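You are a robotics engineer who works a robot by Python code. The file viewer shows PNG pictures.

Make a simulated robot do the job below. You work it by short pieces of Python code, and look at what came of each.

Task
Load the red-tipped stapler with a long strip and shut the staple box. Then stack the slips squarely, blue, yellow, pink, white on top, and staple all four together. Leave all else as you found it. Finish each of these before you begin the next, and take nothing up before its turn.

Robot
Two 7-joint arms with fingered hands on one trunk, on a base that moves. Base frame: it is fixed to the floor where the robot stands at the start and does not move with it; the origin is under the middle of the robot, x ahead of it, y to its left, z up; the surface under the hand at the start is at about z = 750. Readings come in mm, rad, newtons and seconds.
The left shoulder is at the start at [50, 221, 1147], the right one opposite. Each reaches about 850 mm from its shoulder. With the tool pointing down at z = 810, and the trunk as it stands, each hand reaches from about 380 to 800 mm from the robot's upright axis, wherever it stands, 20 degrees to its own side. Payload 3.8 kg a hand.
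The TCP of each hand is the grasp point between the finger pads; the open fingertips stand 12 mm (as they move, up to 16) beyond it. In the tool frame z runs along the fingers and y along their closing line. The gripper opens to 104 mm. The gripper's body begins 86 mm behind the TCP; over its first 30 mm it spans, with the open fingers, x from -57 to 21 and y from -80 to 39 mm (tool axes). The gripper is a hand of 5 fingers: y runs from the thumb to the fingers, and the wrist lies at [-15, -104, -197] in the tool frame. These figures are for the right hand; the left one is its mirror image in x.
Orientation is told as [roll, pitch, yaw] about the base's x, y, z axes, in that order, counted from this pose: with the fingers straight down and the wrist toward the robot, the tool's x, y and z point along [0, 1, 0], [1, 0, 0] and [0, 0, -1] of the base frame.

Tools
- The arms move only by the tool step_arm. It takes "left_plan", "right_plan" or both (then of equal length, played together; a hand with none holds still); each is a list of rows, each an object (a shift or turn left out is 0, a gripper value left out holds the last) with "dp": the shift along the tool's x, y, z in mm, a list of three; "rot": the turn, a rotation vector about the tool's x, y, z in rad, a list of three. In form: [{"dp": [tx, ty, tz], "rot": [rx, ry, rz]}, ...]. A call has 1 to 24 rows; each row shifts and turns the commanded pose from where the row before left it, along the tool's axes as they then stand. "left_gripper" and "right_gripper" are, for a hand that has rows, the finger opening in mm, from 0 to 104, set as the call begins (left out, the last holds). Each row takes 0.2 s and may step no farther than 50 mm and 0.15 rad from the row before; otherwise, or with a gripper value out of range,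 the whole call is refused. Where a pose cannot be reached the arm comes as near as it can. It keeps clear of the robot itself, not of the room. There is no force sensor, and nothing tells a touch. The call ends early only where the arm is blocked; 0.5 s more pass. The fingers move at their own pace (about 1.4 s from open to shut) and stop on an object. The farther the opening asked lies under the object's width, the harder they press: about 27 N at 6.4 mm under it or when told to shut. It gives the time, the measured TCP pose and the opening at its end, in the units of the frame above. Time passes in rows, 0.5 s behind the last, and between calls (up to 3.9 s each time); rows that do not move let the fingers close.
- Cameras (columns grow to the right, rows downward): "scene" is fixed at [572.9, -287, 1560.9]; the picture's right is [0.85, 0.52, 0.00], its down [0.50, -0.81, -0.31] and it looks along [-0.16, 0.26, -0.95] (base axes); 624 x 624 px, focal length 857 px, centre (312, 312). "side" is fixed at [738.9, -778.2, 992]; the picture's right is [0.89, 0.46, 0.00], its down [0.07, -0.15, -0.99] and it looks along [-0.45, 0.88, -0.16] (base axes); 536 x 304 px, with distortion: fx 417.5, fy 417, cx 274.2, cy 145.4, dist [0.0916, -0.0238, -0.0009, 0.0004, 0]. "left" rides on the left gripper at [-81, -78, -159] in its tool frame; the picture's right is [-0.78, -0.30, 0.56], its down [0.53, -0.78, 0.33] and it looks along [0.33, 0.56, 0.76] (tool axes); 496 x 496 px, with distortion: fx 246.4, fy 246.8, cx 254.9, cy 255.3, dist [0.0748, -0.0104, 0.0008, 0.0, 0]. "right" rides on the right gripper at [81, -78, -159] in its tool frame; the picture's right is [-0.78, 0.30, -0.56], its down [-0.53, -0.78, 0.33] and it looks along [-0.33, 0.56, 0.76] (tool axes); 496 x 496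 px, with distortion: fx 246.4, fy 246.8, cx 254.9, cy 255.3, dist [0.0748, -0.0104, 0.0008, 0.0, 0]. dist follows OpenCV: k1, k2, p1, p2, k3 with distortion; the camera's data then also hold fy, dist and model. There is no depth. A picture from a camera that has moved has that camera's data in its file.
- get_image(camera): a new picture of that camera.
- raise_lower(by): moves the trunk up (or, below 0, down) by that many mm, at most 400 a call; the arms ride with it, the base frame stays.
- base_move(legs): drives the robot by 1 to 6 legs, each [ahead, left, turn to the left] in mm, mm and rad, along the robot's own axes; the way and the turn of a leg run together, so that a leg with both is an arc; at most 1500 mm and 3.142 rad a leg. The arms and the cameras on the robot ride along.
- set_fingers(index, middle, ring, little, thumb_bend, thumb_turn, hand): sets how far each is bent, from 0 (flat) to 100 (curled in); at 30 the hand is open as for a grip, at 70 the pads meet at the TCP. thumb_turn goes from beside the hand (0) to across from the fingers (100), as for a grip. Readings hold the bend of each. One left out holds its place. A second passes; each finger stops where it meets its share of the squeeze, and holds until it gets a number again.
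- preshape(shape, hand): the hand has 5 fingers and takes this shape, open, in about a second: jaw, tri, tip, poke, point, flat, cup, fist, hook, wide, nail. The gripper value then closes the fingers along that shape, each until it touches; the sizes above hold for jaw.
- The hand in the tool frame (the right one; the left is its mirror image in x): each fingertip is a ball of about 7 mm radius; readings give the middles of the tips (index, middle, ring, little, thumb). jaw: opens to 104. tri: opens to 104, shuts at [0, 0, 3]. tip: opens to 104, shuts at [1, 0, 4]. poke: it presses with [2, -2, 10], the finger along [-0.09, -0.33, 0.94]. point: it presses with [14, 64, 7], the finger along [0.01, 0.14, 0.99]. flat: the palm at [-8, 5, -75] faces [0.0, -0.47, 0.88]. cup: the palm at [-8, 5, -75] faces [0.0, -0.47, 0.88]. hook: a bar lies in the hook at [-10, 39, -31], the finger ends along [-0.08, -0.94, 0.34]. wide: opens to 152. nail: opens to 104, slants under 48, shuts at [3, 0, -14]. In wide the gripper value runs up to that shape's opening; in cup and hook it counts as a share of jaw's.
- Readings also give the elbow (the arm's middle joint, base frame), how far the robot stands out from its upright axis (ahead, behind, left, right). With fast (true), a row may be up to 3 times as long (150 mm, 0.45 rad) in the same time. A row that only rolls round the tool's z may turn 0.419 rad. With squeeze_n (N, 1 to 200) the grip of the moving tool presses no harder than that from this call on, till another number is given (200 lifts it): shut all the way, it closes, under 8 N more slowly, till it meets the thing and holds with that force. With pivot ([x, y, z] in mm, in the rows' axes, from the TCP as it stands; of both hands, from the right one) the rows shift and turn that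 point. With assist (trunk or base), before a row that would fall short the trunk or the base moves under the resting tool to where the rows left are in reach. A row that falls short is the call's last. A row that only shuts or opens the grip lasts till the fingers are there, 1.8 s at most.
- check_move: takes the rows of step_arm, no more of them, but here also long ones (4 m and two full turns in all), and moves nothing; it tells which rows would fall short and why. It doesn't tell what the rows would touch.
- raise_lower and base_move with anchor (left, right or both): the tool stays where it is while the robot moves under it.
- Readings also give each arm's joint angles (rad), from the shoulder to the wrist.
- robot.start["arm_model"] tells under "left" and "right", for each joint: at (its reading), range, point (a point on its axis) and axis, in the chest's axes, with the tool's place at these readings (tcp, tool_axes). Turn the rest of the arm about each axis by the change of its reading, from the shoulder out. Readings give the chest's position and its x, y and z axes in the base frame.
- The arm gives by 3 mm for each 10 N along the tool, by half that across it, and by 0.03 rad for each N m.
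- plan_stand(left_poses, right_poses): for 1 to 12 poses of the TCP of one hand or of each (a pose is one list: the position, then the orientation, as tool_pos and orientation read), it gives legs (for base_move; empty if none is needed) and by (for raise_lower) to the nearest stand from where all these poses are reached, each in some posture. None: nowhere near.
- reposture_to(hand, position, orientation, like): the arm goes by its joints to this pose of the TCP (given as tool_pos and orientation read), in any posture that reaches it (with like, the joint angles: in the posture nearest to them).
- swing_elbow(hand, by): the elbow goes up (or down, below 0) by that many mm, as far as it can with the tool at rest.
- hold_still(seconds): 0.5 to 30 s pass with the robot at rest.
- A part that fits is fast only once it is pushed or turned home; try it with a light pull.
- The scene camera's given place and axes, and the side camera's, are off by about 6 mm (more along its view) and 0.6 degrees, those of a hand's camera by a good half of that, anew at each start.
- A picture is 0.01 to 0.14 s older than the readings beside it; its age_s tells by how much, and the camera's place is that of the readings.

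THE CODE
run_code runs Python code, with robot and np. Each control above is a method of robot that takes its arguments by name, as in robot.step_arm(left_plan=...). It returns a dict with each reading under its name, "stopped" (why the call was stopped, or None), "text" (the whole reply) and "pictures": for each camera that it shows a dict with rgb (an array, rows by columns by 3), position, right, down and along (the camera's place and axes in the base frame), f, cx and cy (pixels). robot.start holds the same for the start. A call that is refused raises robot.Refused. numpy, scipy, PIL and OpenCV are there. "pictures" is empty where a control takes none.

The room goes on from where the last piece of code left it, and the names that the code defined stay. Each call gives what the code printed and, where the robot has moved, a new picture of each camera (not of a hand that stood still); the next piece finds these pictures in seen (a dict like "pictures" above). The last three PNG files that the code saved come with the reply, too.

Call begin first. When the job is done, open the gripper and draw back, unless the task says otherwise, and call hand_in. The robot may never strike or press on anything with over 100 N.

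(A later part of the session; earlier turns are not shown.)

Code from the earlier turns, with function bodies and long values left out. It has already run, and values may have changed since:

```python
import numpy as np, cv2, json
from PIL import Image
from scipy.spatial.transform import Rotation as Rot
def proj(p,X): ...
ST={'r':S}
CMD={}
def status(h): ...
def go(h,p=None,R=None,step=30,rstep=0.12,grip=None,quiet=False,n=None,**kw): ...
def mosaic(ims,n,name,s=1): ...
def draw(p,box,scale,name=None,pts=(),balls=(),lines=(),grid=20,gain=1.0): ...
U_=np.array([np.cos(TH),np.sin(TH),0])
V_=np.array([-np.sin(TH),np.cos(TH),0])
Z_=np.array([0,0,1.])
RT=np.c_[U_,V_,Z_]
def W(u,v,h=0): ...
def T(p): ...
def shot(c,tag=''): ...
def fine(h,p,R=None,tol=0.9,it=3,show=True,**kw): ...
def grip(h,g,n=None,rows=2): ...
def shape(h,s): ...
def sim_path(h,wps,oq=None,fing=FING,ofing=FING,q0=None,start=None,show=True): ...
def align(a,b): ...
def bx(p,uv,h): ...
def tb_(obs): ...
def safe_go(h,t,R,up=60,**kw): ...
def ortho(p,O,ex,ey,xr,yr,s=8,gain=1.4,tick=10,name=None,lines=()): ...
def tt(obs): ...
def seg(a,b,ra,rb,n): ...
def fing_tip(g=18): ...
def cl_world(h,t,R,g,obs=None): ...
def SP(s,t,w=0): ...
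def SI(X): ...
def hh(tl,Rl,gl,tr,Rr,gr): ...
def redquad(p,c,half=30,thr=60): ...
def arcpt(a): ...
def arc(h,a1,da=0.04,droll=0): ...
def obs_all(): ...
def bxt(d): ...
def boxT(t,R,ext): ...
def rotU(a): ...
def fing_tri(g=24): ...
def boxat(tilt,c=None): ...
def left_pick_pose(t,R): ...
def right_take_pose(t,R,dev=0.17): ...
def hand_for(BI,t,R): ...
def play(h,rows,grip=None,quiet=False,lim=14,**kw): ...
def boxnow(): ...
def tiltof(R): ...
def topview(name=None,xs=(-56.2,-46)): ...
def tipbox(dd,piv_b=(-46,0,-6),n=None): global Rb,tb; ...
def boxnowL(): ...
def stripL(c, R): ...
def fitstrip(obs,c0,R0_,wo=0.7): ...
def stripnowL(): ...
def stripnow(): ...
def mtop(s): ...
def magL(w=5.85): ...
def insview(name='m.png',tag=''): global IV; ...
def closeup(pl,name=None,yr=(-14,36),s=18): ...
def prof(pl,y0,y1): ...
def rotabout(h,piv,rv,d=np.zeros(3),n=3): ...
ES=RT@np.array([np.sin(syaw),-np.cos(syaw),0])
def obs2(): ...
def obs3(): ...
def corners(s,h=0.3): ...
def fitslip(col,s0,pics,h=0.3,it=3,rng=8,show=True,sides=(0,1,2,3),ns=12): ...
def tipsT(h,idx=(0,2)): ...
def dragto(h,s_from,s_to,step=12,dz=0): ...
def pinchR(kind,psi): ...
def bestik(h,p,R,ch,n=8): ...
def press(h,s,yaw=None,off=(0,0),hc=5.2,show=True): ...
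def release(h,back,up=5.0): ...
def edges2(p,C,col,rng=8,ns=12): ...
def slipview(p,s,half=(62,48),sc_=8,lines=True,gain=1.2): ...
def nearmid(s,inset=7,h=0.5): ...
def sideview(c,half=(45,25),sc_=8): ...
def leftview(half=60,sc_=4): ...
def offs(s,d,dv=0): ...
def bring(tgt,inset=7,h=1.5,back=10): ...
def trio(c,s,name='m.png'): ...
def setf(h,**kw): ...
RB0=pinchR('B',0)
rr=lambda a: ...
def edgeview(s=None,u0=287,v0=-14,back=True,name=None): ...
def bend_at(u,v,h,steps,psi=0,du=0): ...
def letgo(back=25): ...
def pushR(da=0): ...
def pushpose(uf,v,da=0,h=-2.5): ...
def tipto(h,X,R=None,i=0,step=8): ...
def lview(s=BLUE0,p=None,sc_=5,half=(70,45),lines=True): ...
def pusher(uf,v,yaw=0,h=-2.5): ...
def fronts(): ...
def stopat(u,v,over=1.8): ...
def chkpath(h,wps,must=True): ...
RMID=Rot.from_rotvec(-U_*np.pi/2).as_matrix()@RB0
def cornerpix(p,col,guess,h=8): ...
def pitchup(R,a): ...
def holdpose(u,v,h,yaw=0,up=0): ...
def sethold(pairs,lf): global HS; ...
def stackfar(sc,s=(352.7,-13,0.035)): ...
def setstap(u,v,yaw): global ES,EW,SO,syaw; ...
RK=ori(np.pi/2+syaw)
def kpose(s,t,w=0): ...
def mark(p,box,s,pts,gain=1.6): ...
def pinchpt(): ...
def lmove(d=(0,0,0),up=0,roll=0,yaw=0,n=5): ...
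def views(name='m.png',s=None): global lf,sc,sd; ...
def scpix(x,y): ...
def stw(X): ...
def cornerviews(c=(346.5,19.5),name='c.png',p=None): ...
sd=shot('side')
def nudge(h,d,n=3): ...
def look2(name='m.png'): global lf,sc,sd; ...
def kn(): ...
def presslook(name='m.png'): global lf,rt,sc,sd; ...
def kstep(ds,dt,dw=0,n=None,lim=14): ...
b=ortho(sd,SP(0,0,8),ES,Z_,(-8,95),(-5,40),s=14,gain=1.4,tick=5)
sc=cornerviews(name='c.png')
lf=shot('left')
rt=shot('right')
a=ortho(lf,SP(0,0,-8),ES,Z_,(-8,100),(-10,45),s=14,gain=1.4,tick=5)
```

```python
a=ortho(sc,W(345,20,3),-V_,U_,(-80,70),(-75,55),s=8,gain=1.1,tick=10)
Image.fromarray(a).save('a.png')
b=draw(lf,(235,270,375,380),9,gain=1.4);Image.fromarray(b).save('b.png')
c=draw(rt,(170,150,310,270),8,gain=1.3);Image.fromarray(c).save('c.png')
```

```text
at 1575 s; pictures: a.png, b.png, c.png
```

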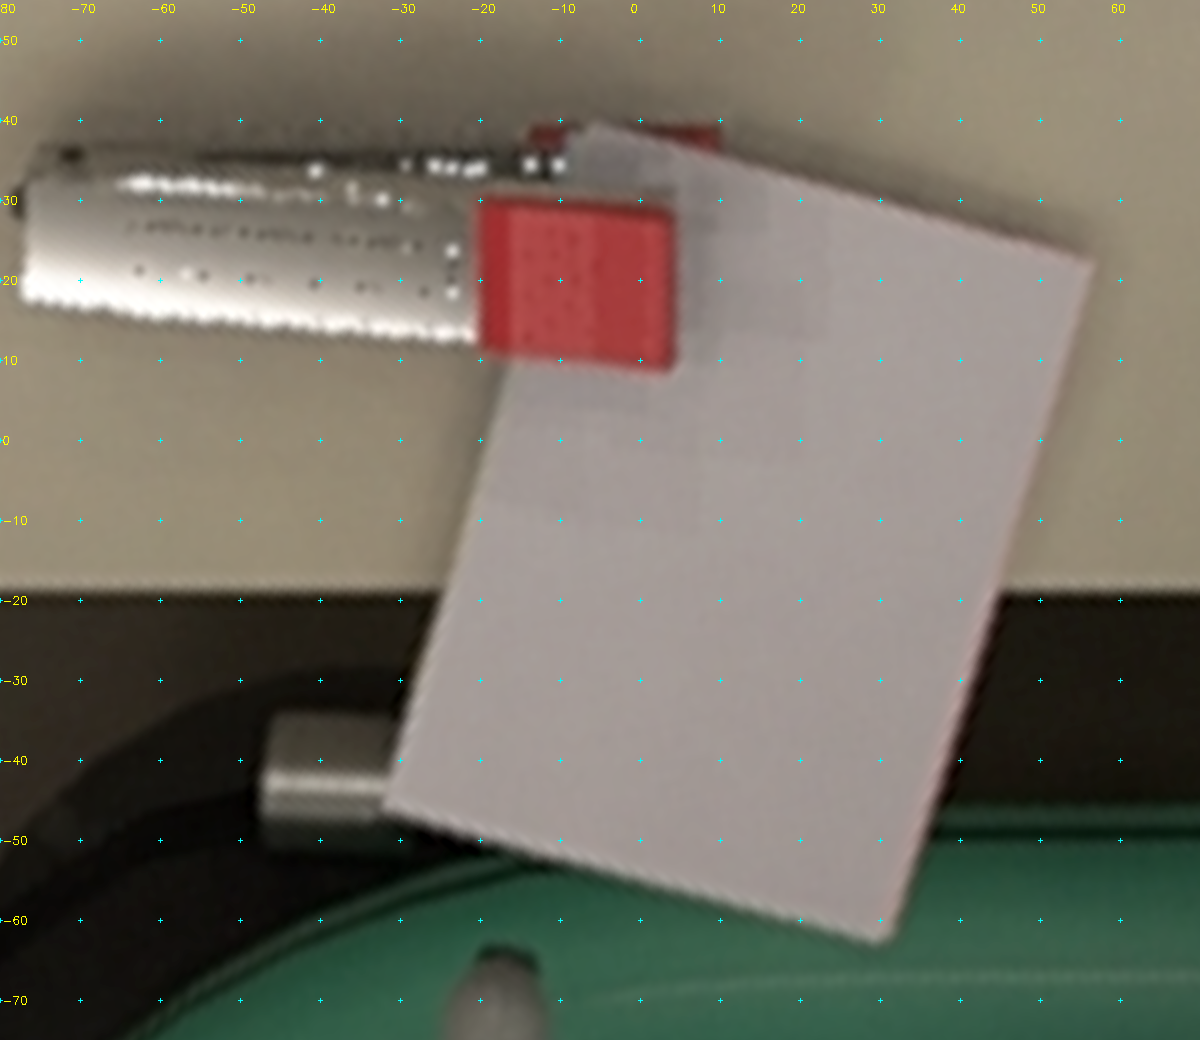

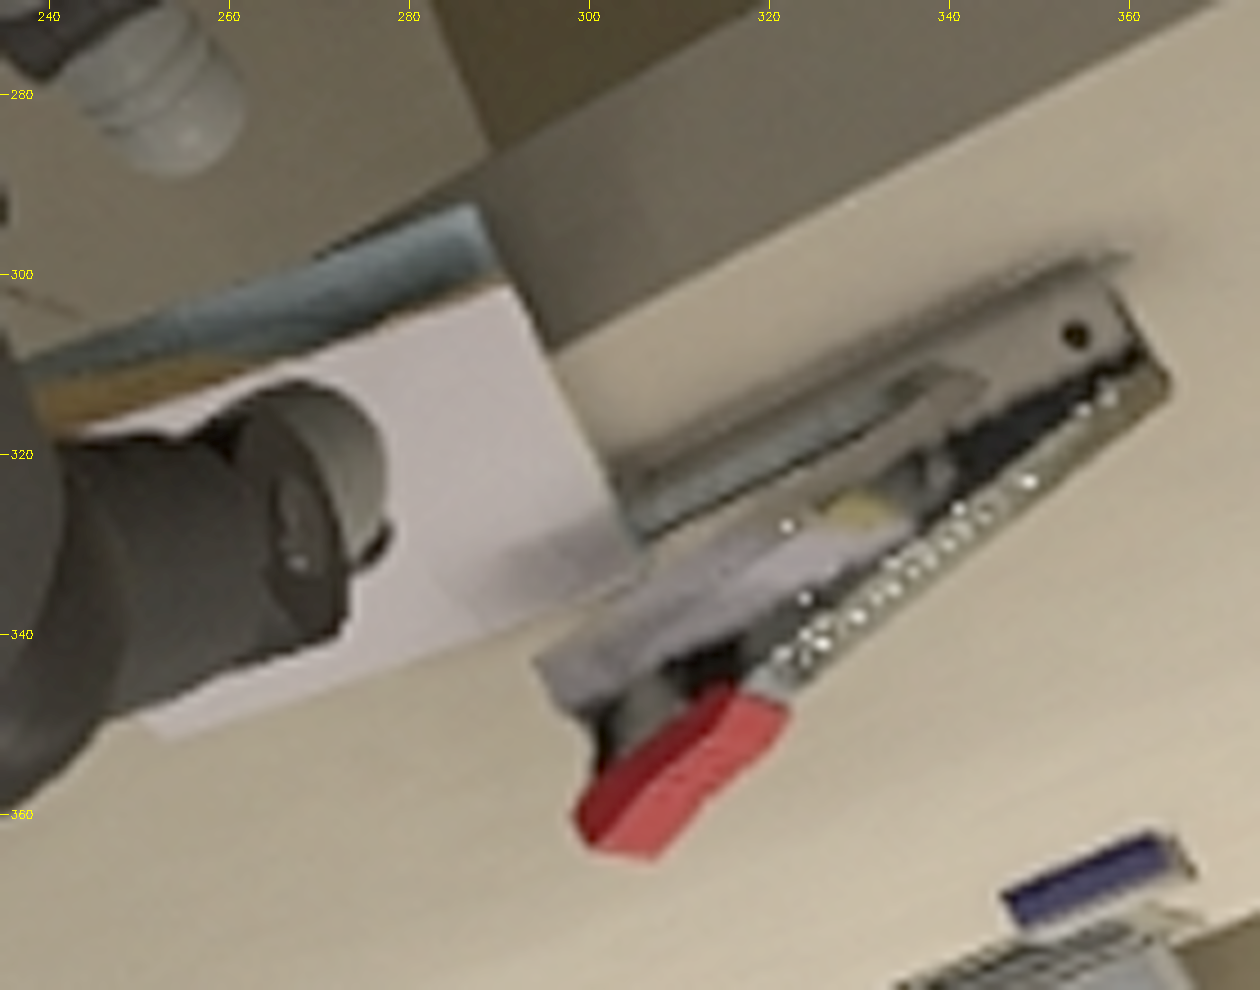

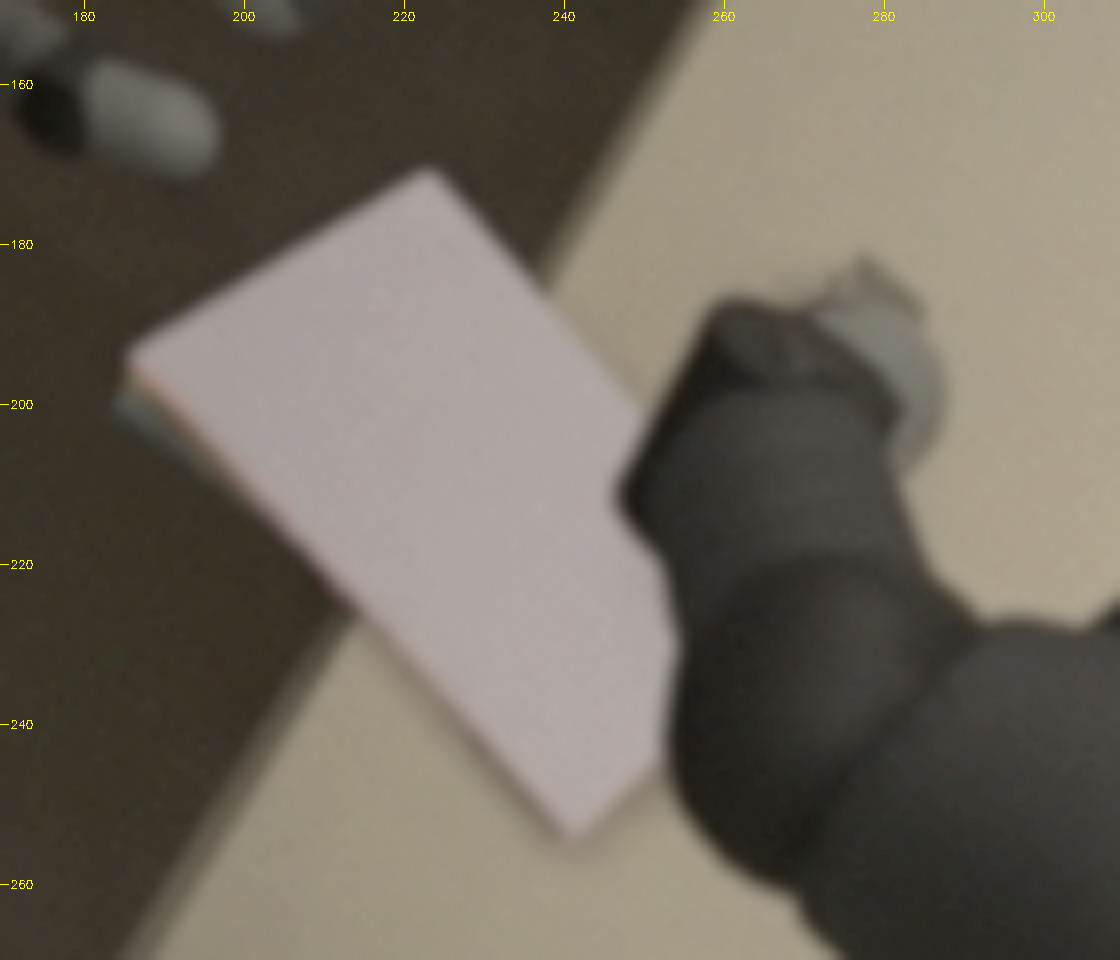

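```python
go('left',W(245,45,6),quiet=True,step=8)
chkpath('left',[(W(245,135,25),RB0)])
go('left',W(245,135,25),quiet=True,step=20)
go('right',kpose(220,140),RK,quiet=True,step=25)
shape('right','tip');grip('right',60,4,rows=6)
print(setf('right',index=57,thumb_bend=57));print(setf('right',index=57,thumb_bend=57))
P0,Rp=pusher(276,24.5,-0.24,-4);P1,_=pusher(308,15.8,-0.24,-4)
wps=[(P0+Z_*110-V_*40,Rp),(P0+Z_*40,Rp),(P0,Rp),(P1,Rp)]
sim_path('right',wps);chkpath('right',wps,must=False);print(T(P0))
```

```text
2 every row is in reach
right gap 61.2 tips [[0.2, 36.7, 3.5], [-8.9, -4.0, -46.5], [-24.3, -6.5, -54.8], [-37.1, -7.4, -61.5], [0.3, -37.6, 3.4]] bend [46.0, 93.0, 95.0, 96.0, 47.0, 100.0]
[[  3.7  27.5   4. ]
 [ -8.9  -4.  -46.5]
 [-24.3  -6.5 -54.8]
 [-37.1  -7.4 -61.5]
 [  1.  -25.7   3.9]]
[[  6.4  26.1   4.1]
 [ -8.9  -4.  -46.5]
 [-24.3  -6.5 -54.8]
 [-37.1  -7.4 -61.5]
 [  1.  -25.7   3.9]]
  leg: ikerr 0.0 0.000 margin 0.56 clear 134 h 98 [ 1.25  0.65 -1.34  1.96  1.15 -1.01  0.09]
  leg: ikerr 0.0 0.000 margin 0.61 clear 74 h 28 [ 1.11  0.49 -1.37  1.79  0.99 -0.94  0.08]
  leg: ikerr 0.0 0.000 margin 0.76 clear 62 h -12 [ 1.02  0.47 -1.37  1.72  0.93 -0.88  0.02]
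  leg: ikerr 0.0 0.000 margin 0.84 clear 74 h -12 [ 1.02  0.44 -1.31  1.61  1.02 -0.89 -0.11]
7 every row is in reach
[272.722  25.594   0.   ]
at 1584 s; pictures: scene, right, left, side
```

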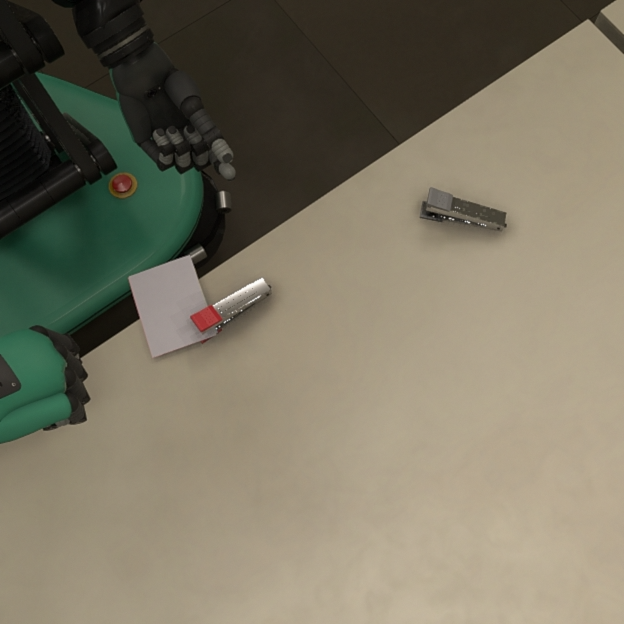

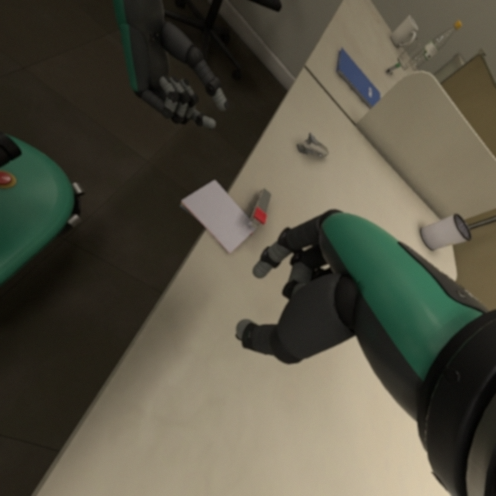

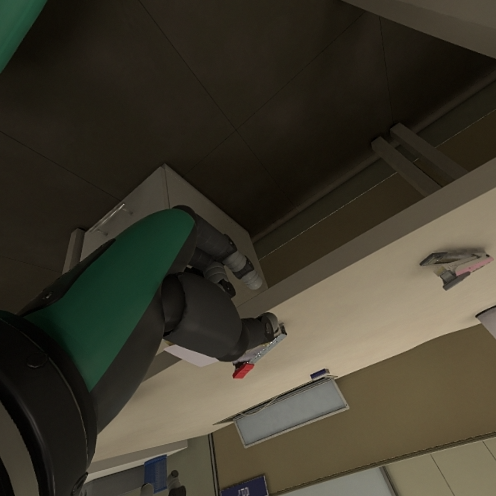

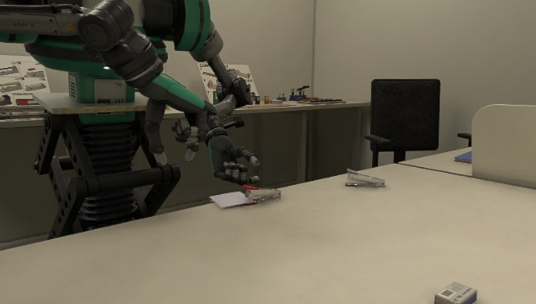

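```python
print(setf('right',index=60,thumb_bend=60)[[0,4]])
P0,Rp=pusher(276,24.5,-0.24,-4)
go('right',P0+Z_*110-V_*40,Rp,quiet=True,step=25);go('right',P0+Z_*40,Rp,quiet=True,step=20)
fine('right',P0,Rp,step=10);print(fronts())
rt=shot('right');sd=shot('side');lf=shot('left');sc=shot('scene')
mosaic([draw(rt,(190,200,330,340),6,gain=1.3),draw(sd,(185,165,285,225),10,gain=1.3)],2,'m.png')
```

```text
[[  6.   20.8   4. ]
 [  2.4 -22.1   3.1]]
right at [272.703  27.353  -0.842] err [-0.777  1.186 -0.392] 0.004 k 3 gap 27.1 q [ 1.23  0.48 -1.61  1.71  1.03 -0.74  0.13]
[[280.7, 48.9, -4.8], [270.7, 7.5, -3.9]]
at 1591 s; pictures: scene, right, side, m.png
```

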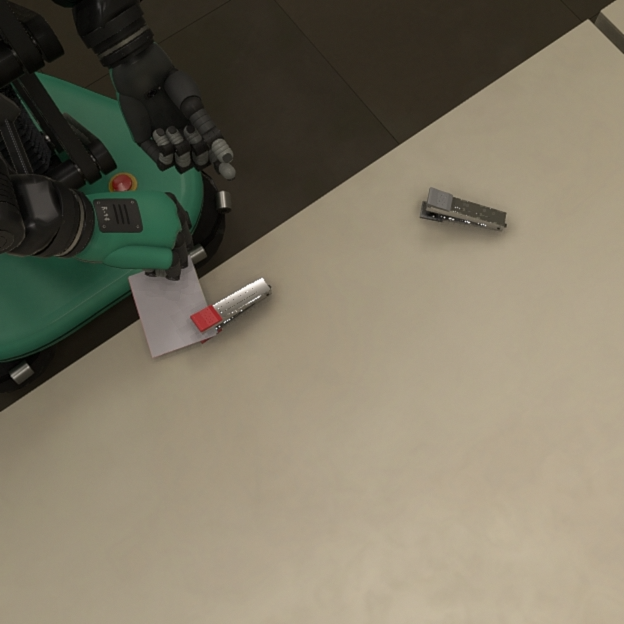

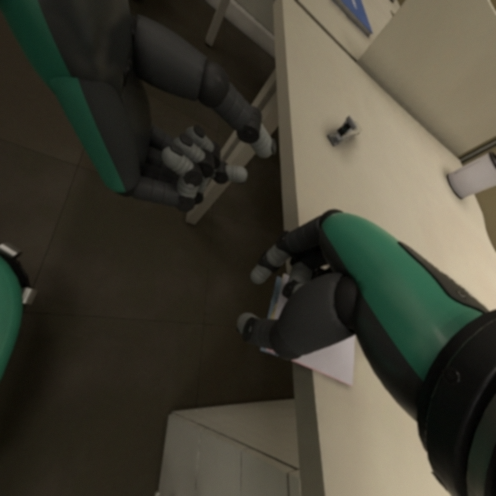

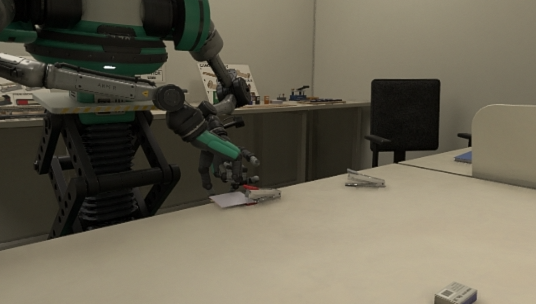

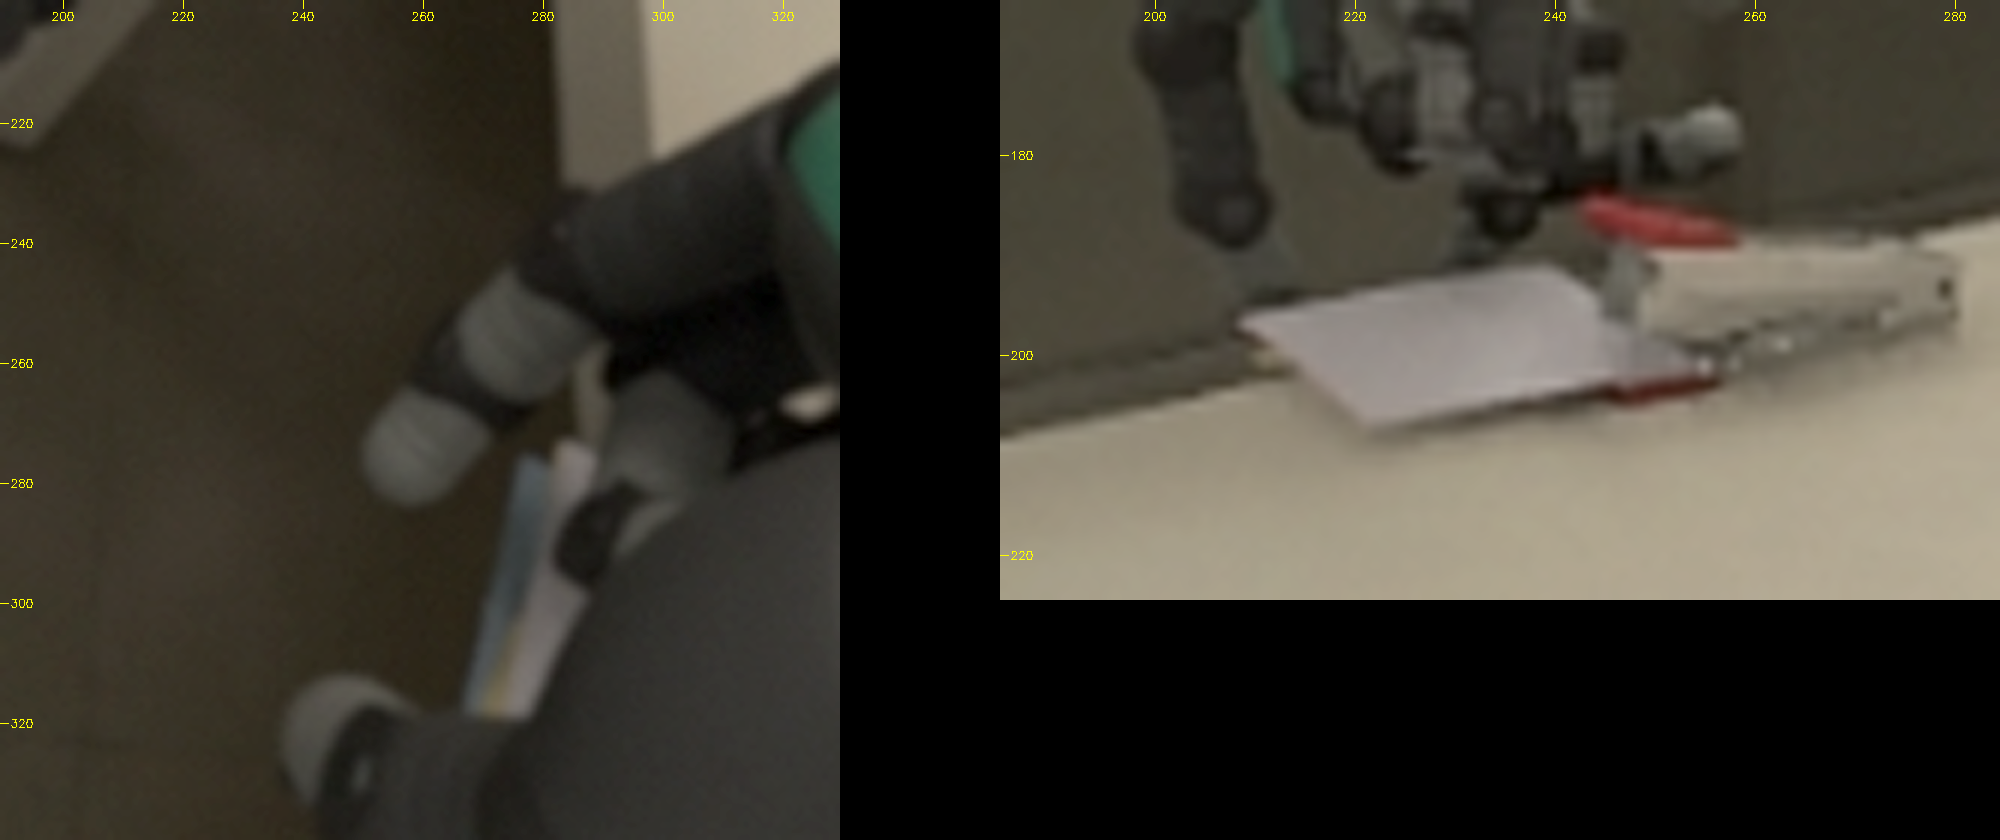

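```python
dd=RT@np.array([np.cos(-0.27),np.sin(-0.27),0])
go('right',CMD['right'][0]-V_*4-Z_*2+dd*8,quiet=True,n=4);print(fronts())
go('right',CMD['right'][0]+dd*24,quiet=True,n=16);print(fronts())
rt=shot('right');sd=shot('side');lf=shot('left');sc=shot('scene')
mosaic([draw(rt,(200,220,340,360),6,gain=1.3),draw(sd,(195,165,295,225),10,gain=1.3)],2,'m.png')
Image.fromarray(ortho(sc,W(365,10,4),-V_,U_,(-60,70),(-50,55),s=9,gain=1.1,tick=10)).save('a.png')
```

```text
[[288.8, 42.0, -5.9], [278.8, 0.6, -5.0]]
[[310.2, 36.5, -5.3], [300.2, -4.9, -4.3]]
at 1596 s; pictures: scene, right, side, m.png, a.png
```

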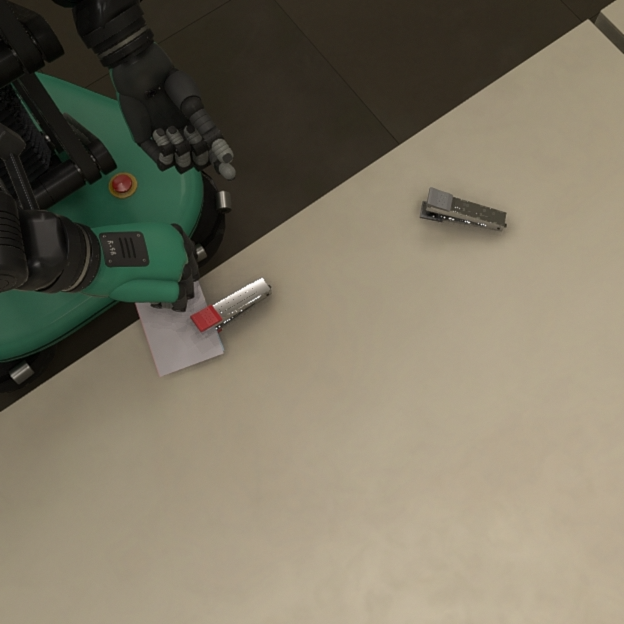

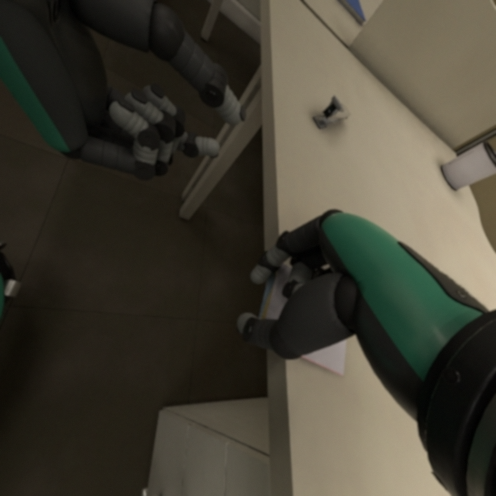

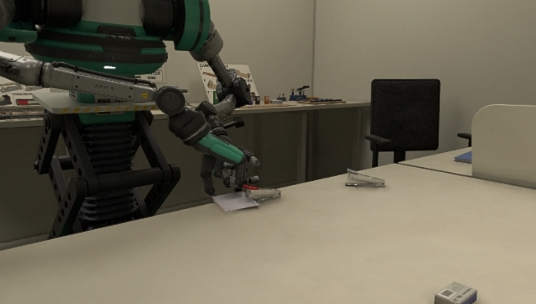

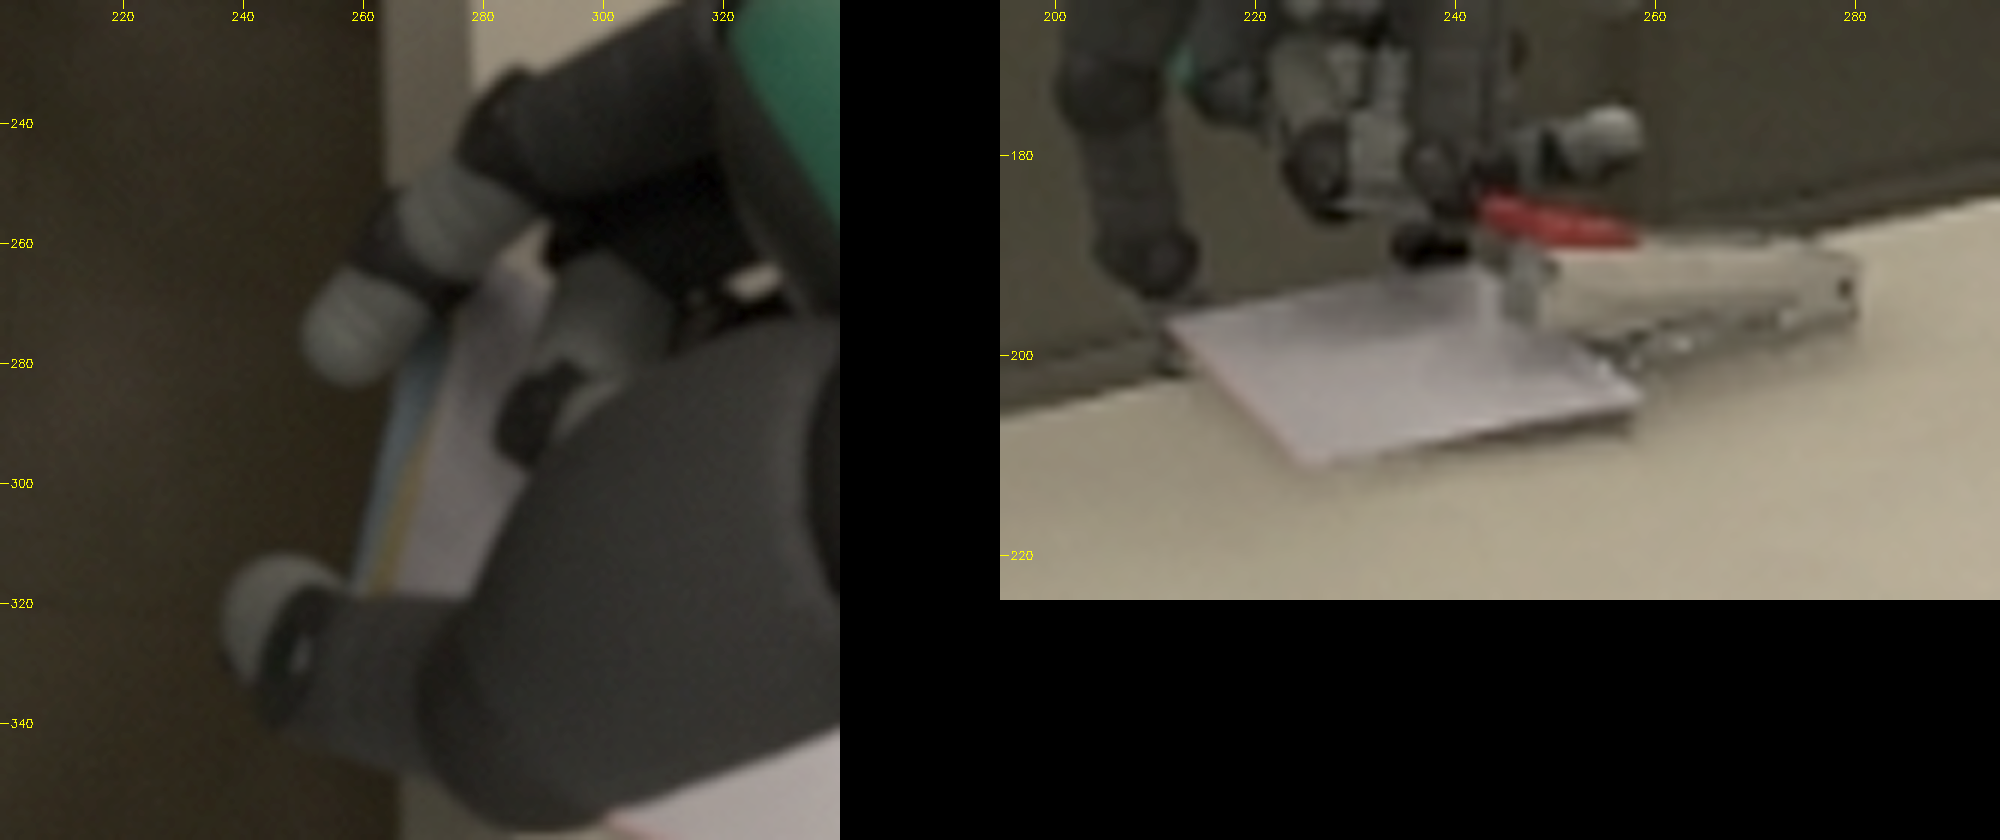

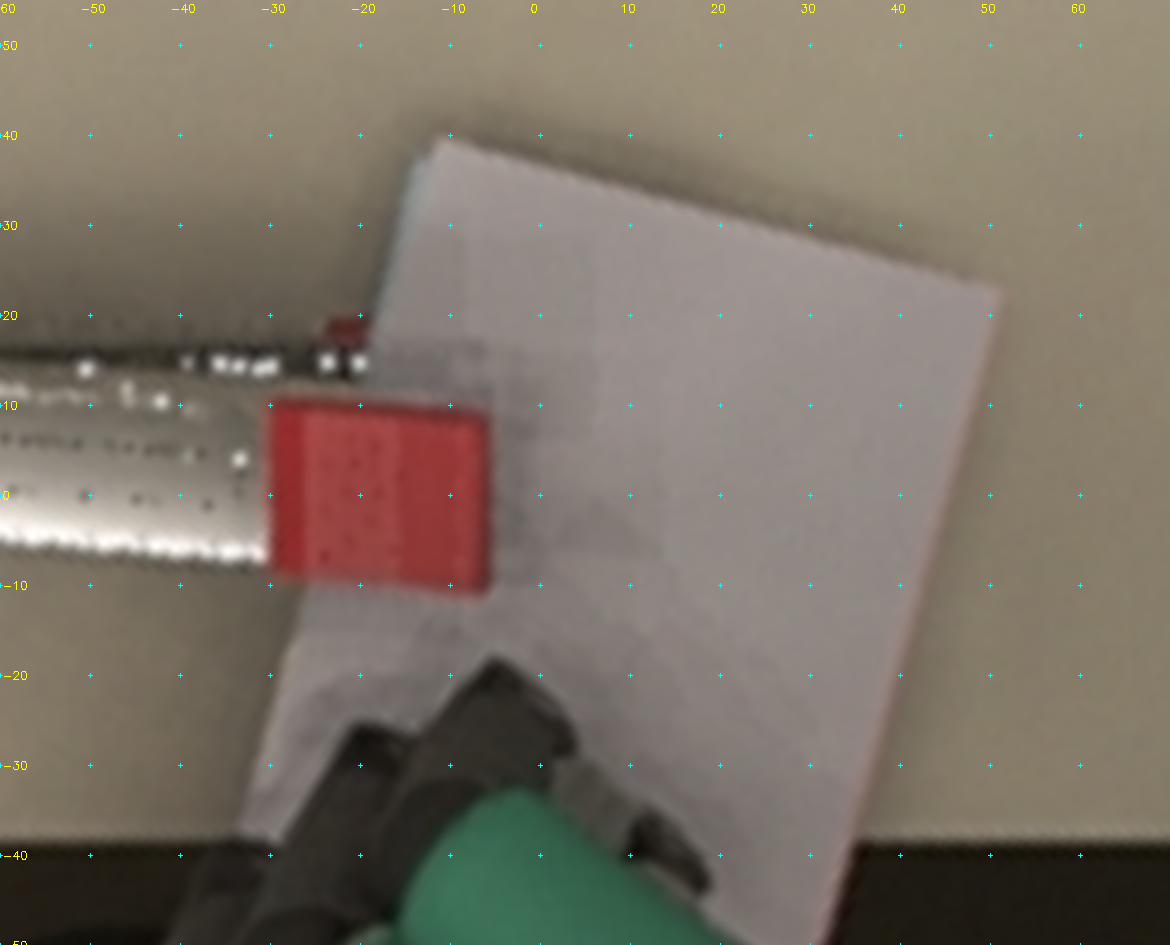

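```python
go('right',CMD['right'][0]-dd*22,quiet=True,n=8)
go('right',CMD['right'][0]+Z_*70,quiet=True,step=20)
go('right',CMD['right'][0]+Z_*40-V_*170,quiet=True,step=25)
sc=shot('scene');sd=shot('side')
def stretch(im,lo=1,hi=99):
    a,b=np.percentile(im,[lo,hi]);return ((im.astype(float)-a)/(b-a)*255).clip(0,255).astype(np.uint8)
a=ortho(sc,W(392,12,5),-V_,U_,(-20,20),(-15,20),s=22,gain=1.0,tick=5)
mosaic([a,draw(sd,(215,180,275,220),16,gain=1.3)],2,'m.png')
Image.fromarray(ortho(sc,W(350,10,4),-V_,U_,(-60,70),(-60,65),s=8,gain=1.1,tick=10)).save('a.png')
```

```text
at 1601 s; pictures: scene, right, side, m.png, a.png
```

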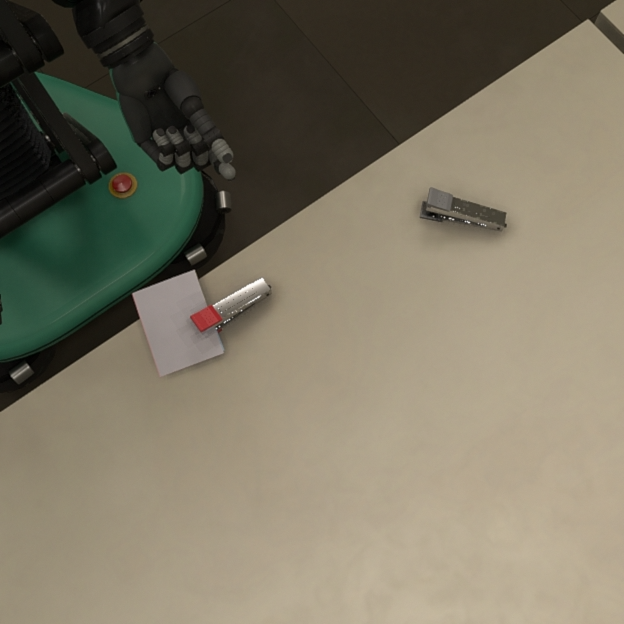

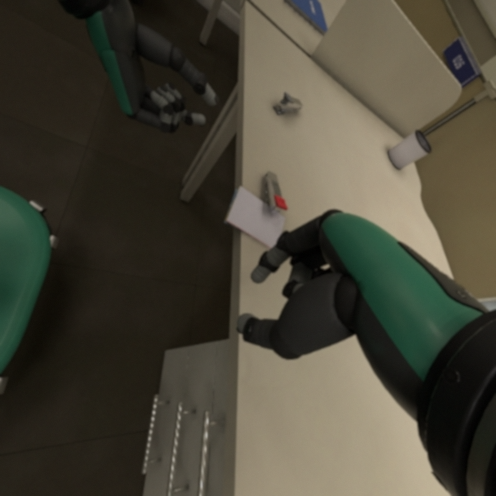

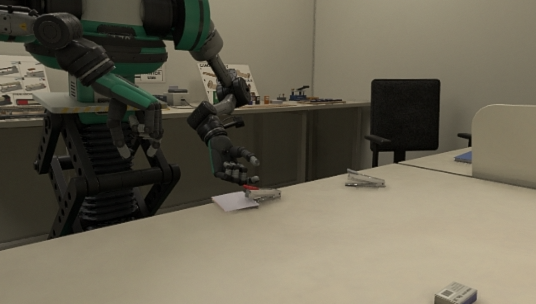

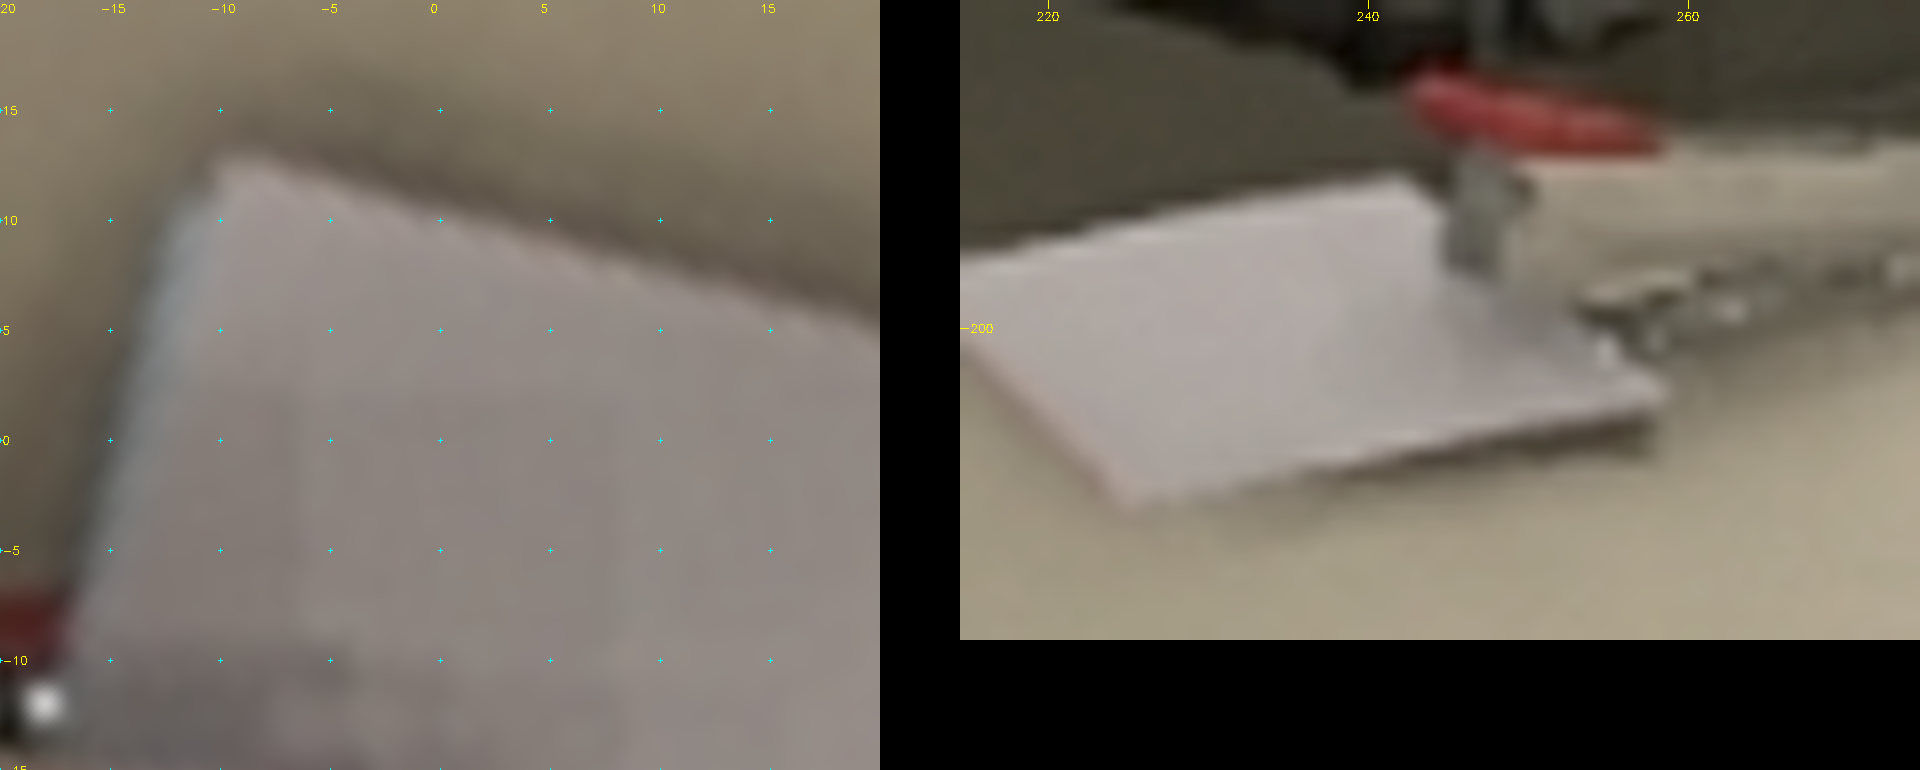

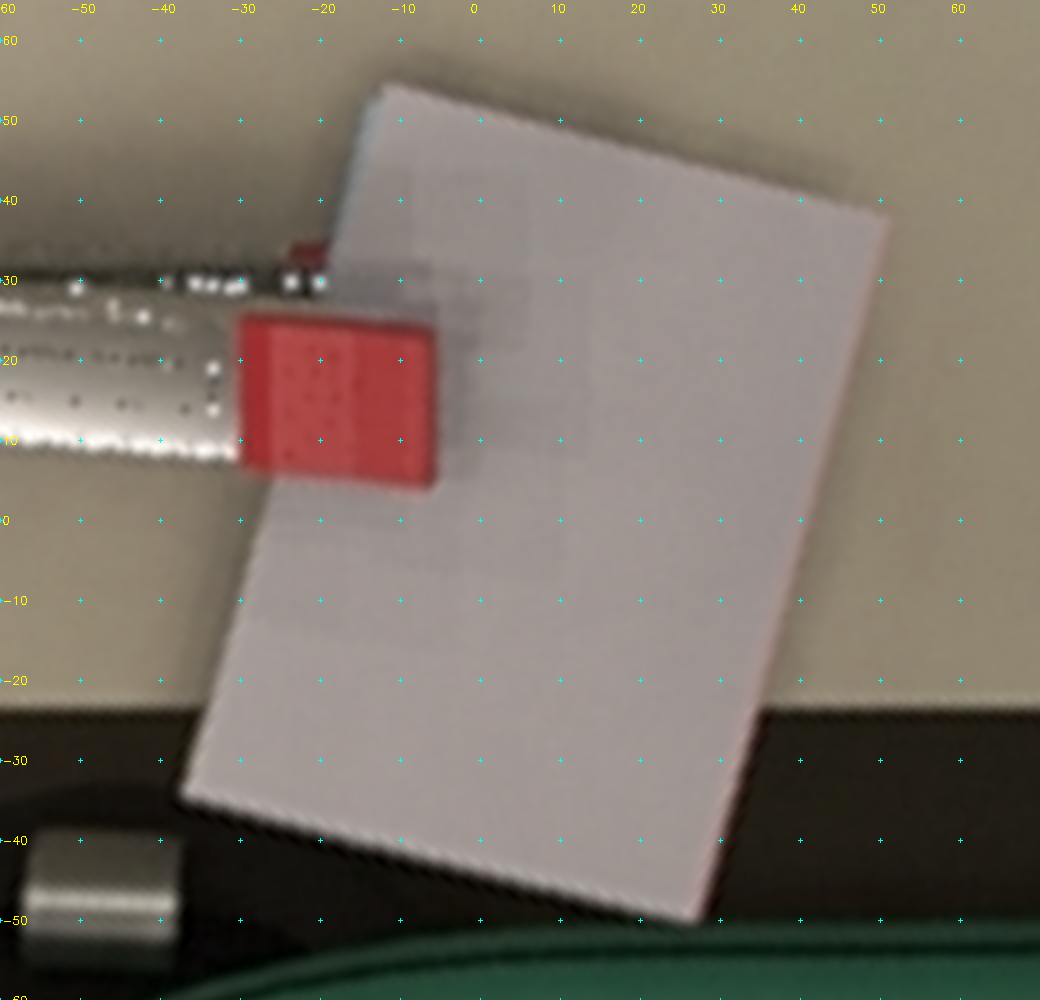

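```python
print(RB0.round(2),RMID.round(2),T(CMD['left'][0]),T(CMD['right'][0]))
```

```text
[[-0.38 -0.    0.92]
 [-0.92 -0.   -0.38]
 [ 0.   -1.    0.  ]] [[-0.   -0.38  0.92]
 [-0.   -0.92 -0.38]
 [ 1.   -0.   -0.  ]] [245. 135.  25.] [ 283.118 -150.501  107.55 ]
at 1601 s; pictures: none, as the robot has not moved
```

```python
go('right',W(290,-220,130),quiet=True,step=25)
wps=[(W(245,135,100),RB0),(W(450,-25,100),RB0),(W(450,-25,80),RB0)]
sim_path('left',wps);chkpath('left',wps)
for p_,R_ in wps: go('left',p_,R_,quiet=True,step=25)
lf=shot('left');print(T(lf['position']))
a=ortho(lf,W(392,12,5),-V_,U_,(-25,25),(-20,20),s=20,gain=1.2,tick=5)
c=proj(lf,W(380,12,5)).ravel();b=draw(lf,(c[0]-70,c[1]-60,c[0]+70,c[1]+60),6,gain=1.3)
mosaic([a,b],2,'m.png')
```

```text
leg: ikerr 2.5 0.005 margin 0.03 clear 288 h 12 [-0.08  0.94 -0.67  2.48 -0.33 -1.19 -1.96]
  leg: ikerr 0.0 0.000 margin 0.08 clear 93 h 49 [ 0.84  0.33 -1.14  1.65 -0.07 -1.26 -1.96]
  leg: ikerr 0.0 0.000 margin 0.74 clear 93 h 29 [ 0.87  0.34 -1.21  1.61 -0.07 -1.22 -1.89]
8 every row is in reach
[292.103  56.479 161.263]
at 1606 s; pictures: scene, right, left, side, m.png
```

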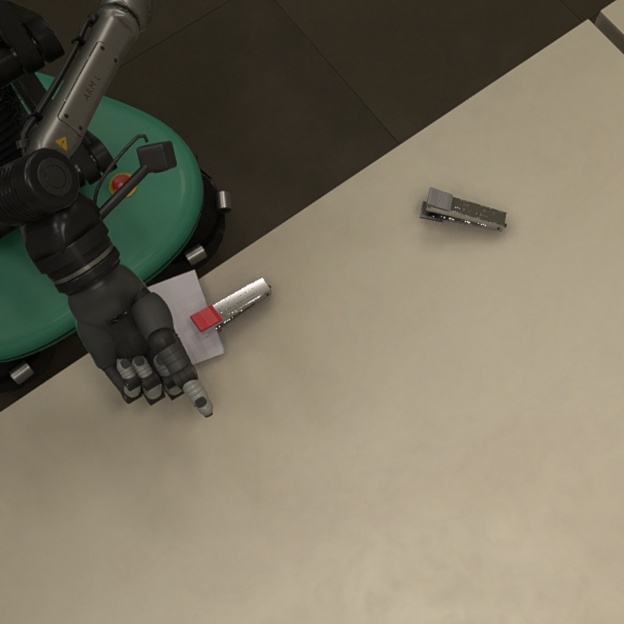

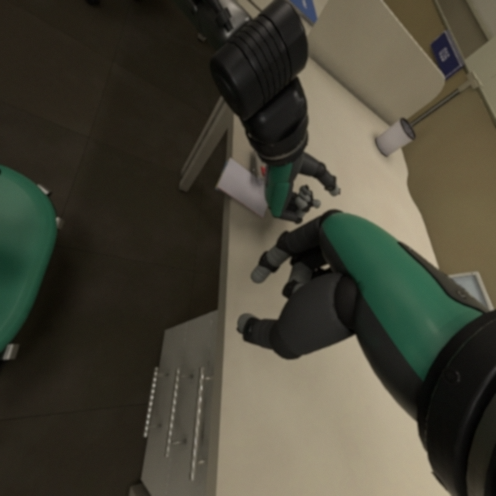

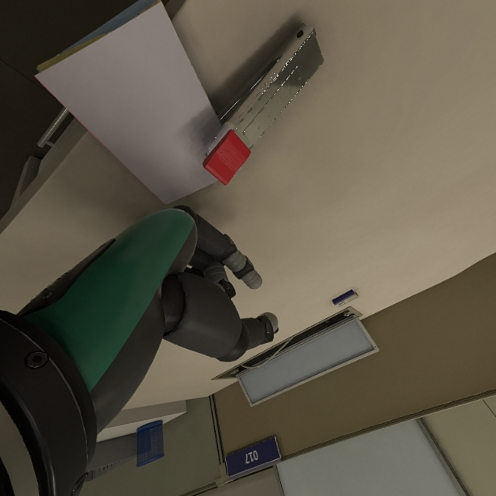

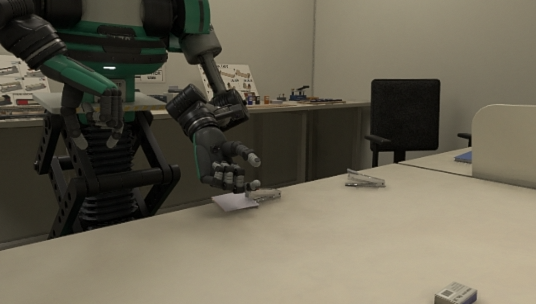

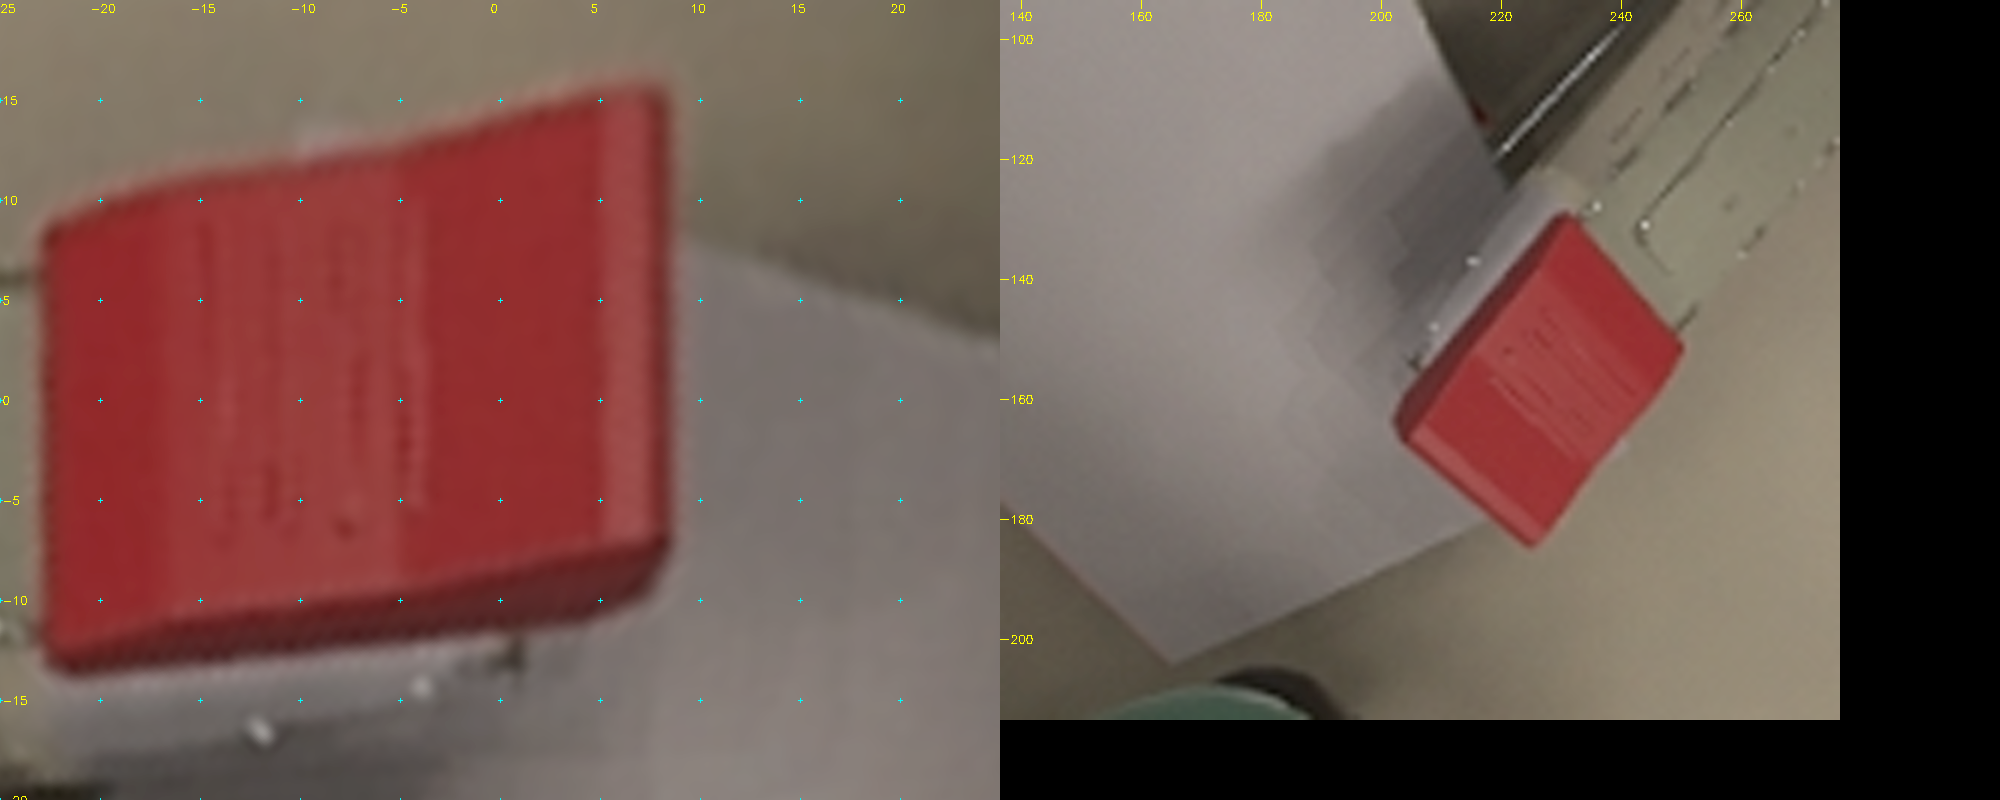

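```python
Rv=Rot.from_rotvec(V_*0.35).as_matrix()@RB0
CAMT=np.array([-81,-78,-159.])
pv=W(378,30,190)-Rv@CAMT;print(T(pv))
wps=[(W(470,-35,100),RB0),(pv+Z_*20,Rv),(pv,Rv)]
q,res=sim_path('left',wps);chkpath('left',wps)
assert res[:,4].min()>12
for p_,R_ in wps: go('left',p_,R_,quiet=True,step=20)
lf=shot('left');print(T(lf['position']))
a=ortho(lf,W(392,12,5),-V_,U_,(-25,25),(-20,20),s=18,gain=1.2,tick=5)
c=proj(lf,W(380,12,5)).ravel();b=draw(lf,(c[0]-70,c[1]-60,c[0]+70,c[1]+60),6,gain=1.3)
mosaic([a,b],2,'m.png')
```

```text
[500.614 -51.     62.208]
  leg: ikerr 0.0 0.000 margin 0.60 clear 79 h 39 [ 0.77  0.2  -0.99  1.55 -0.14 -1.22 -2.11]
  leg: ikerr 0.0 0.000 margin 0.48 clear 76 h 48 [ 1.04  0.08 -1.02  1.22  0.33 -1.33 -2.24]
  leg: ikerr 0.0 0.000 margin 0.50 clear 77 h 29 [ 1.09  0.11 -1.16  1.19  0.41 -1.26 -2.16]
4 every row is in reach
[378.788  28.22  190.024]
at 1609 s; pictures: scene, left, side, m.png
```

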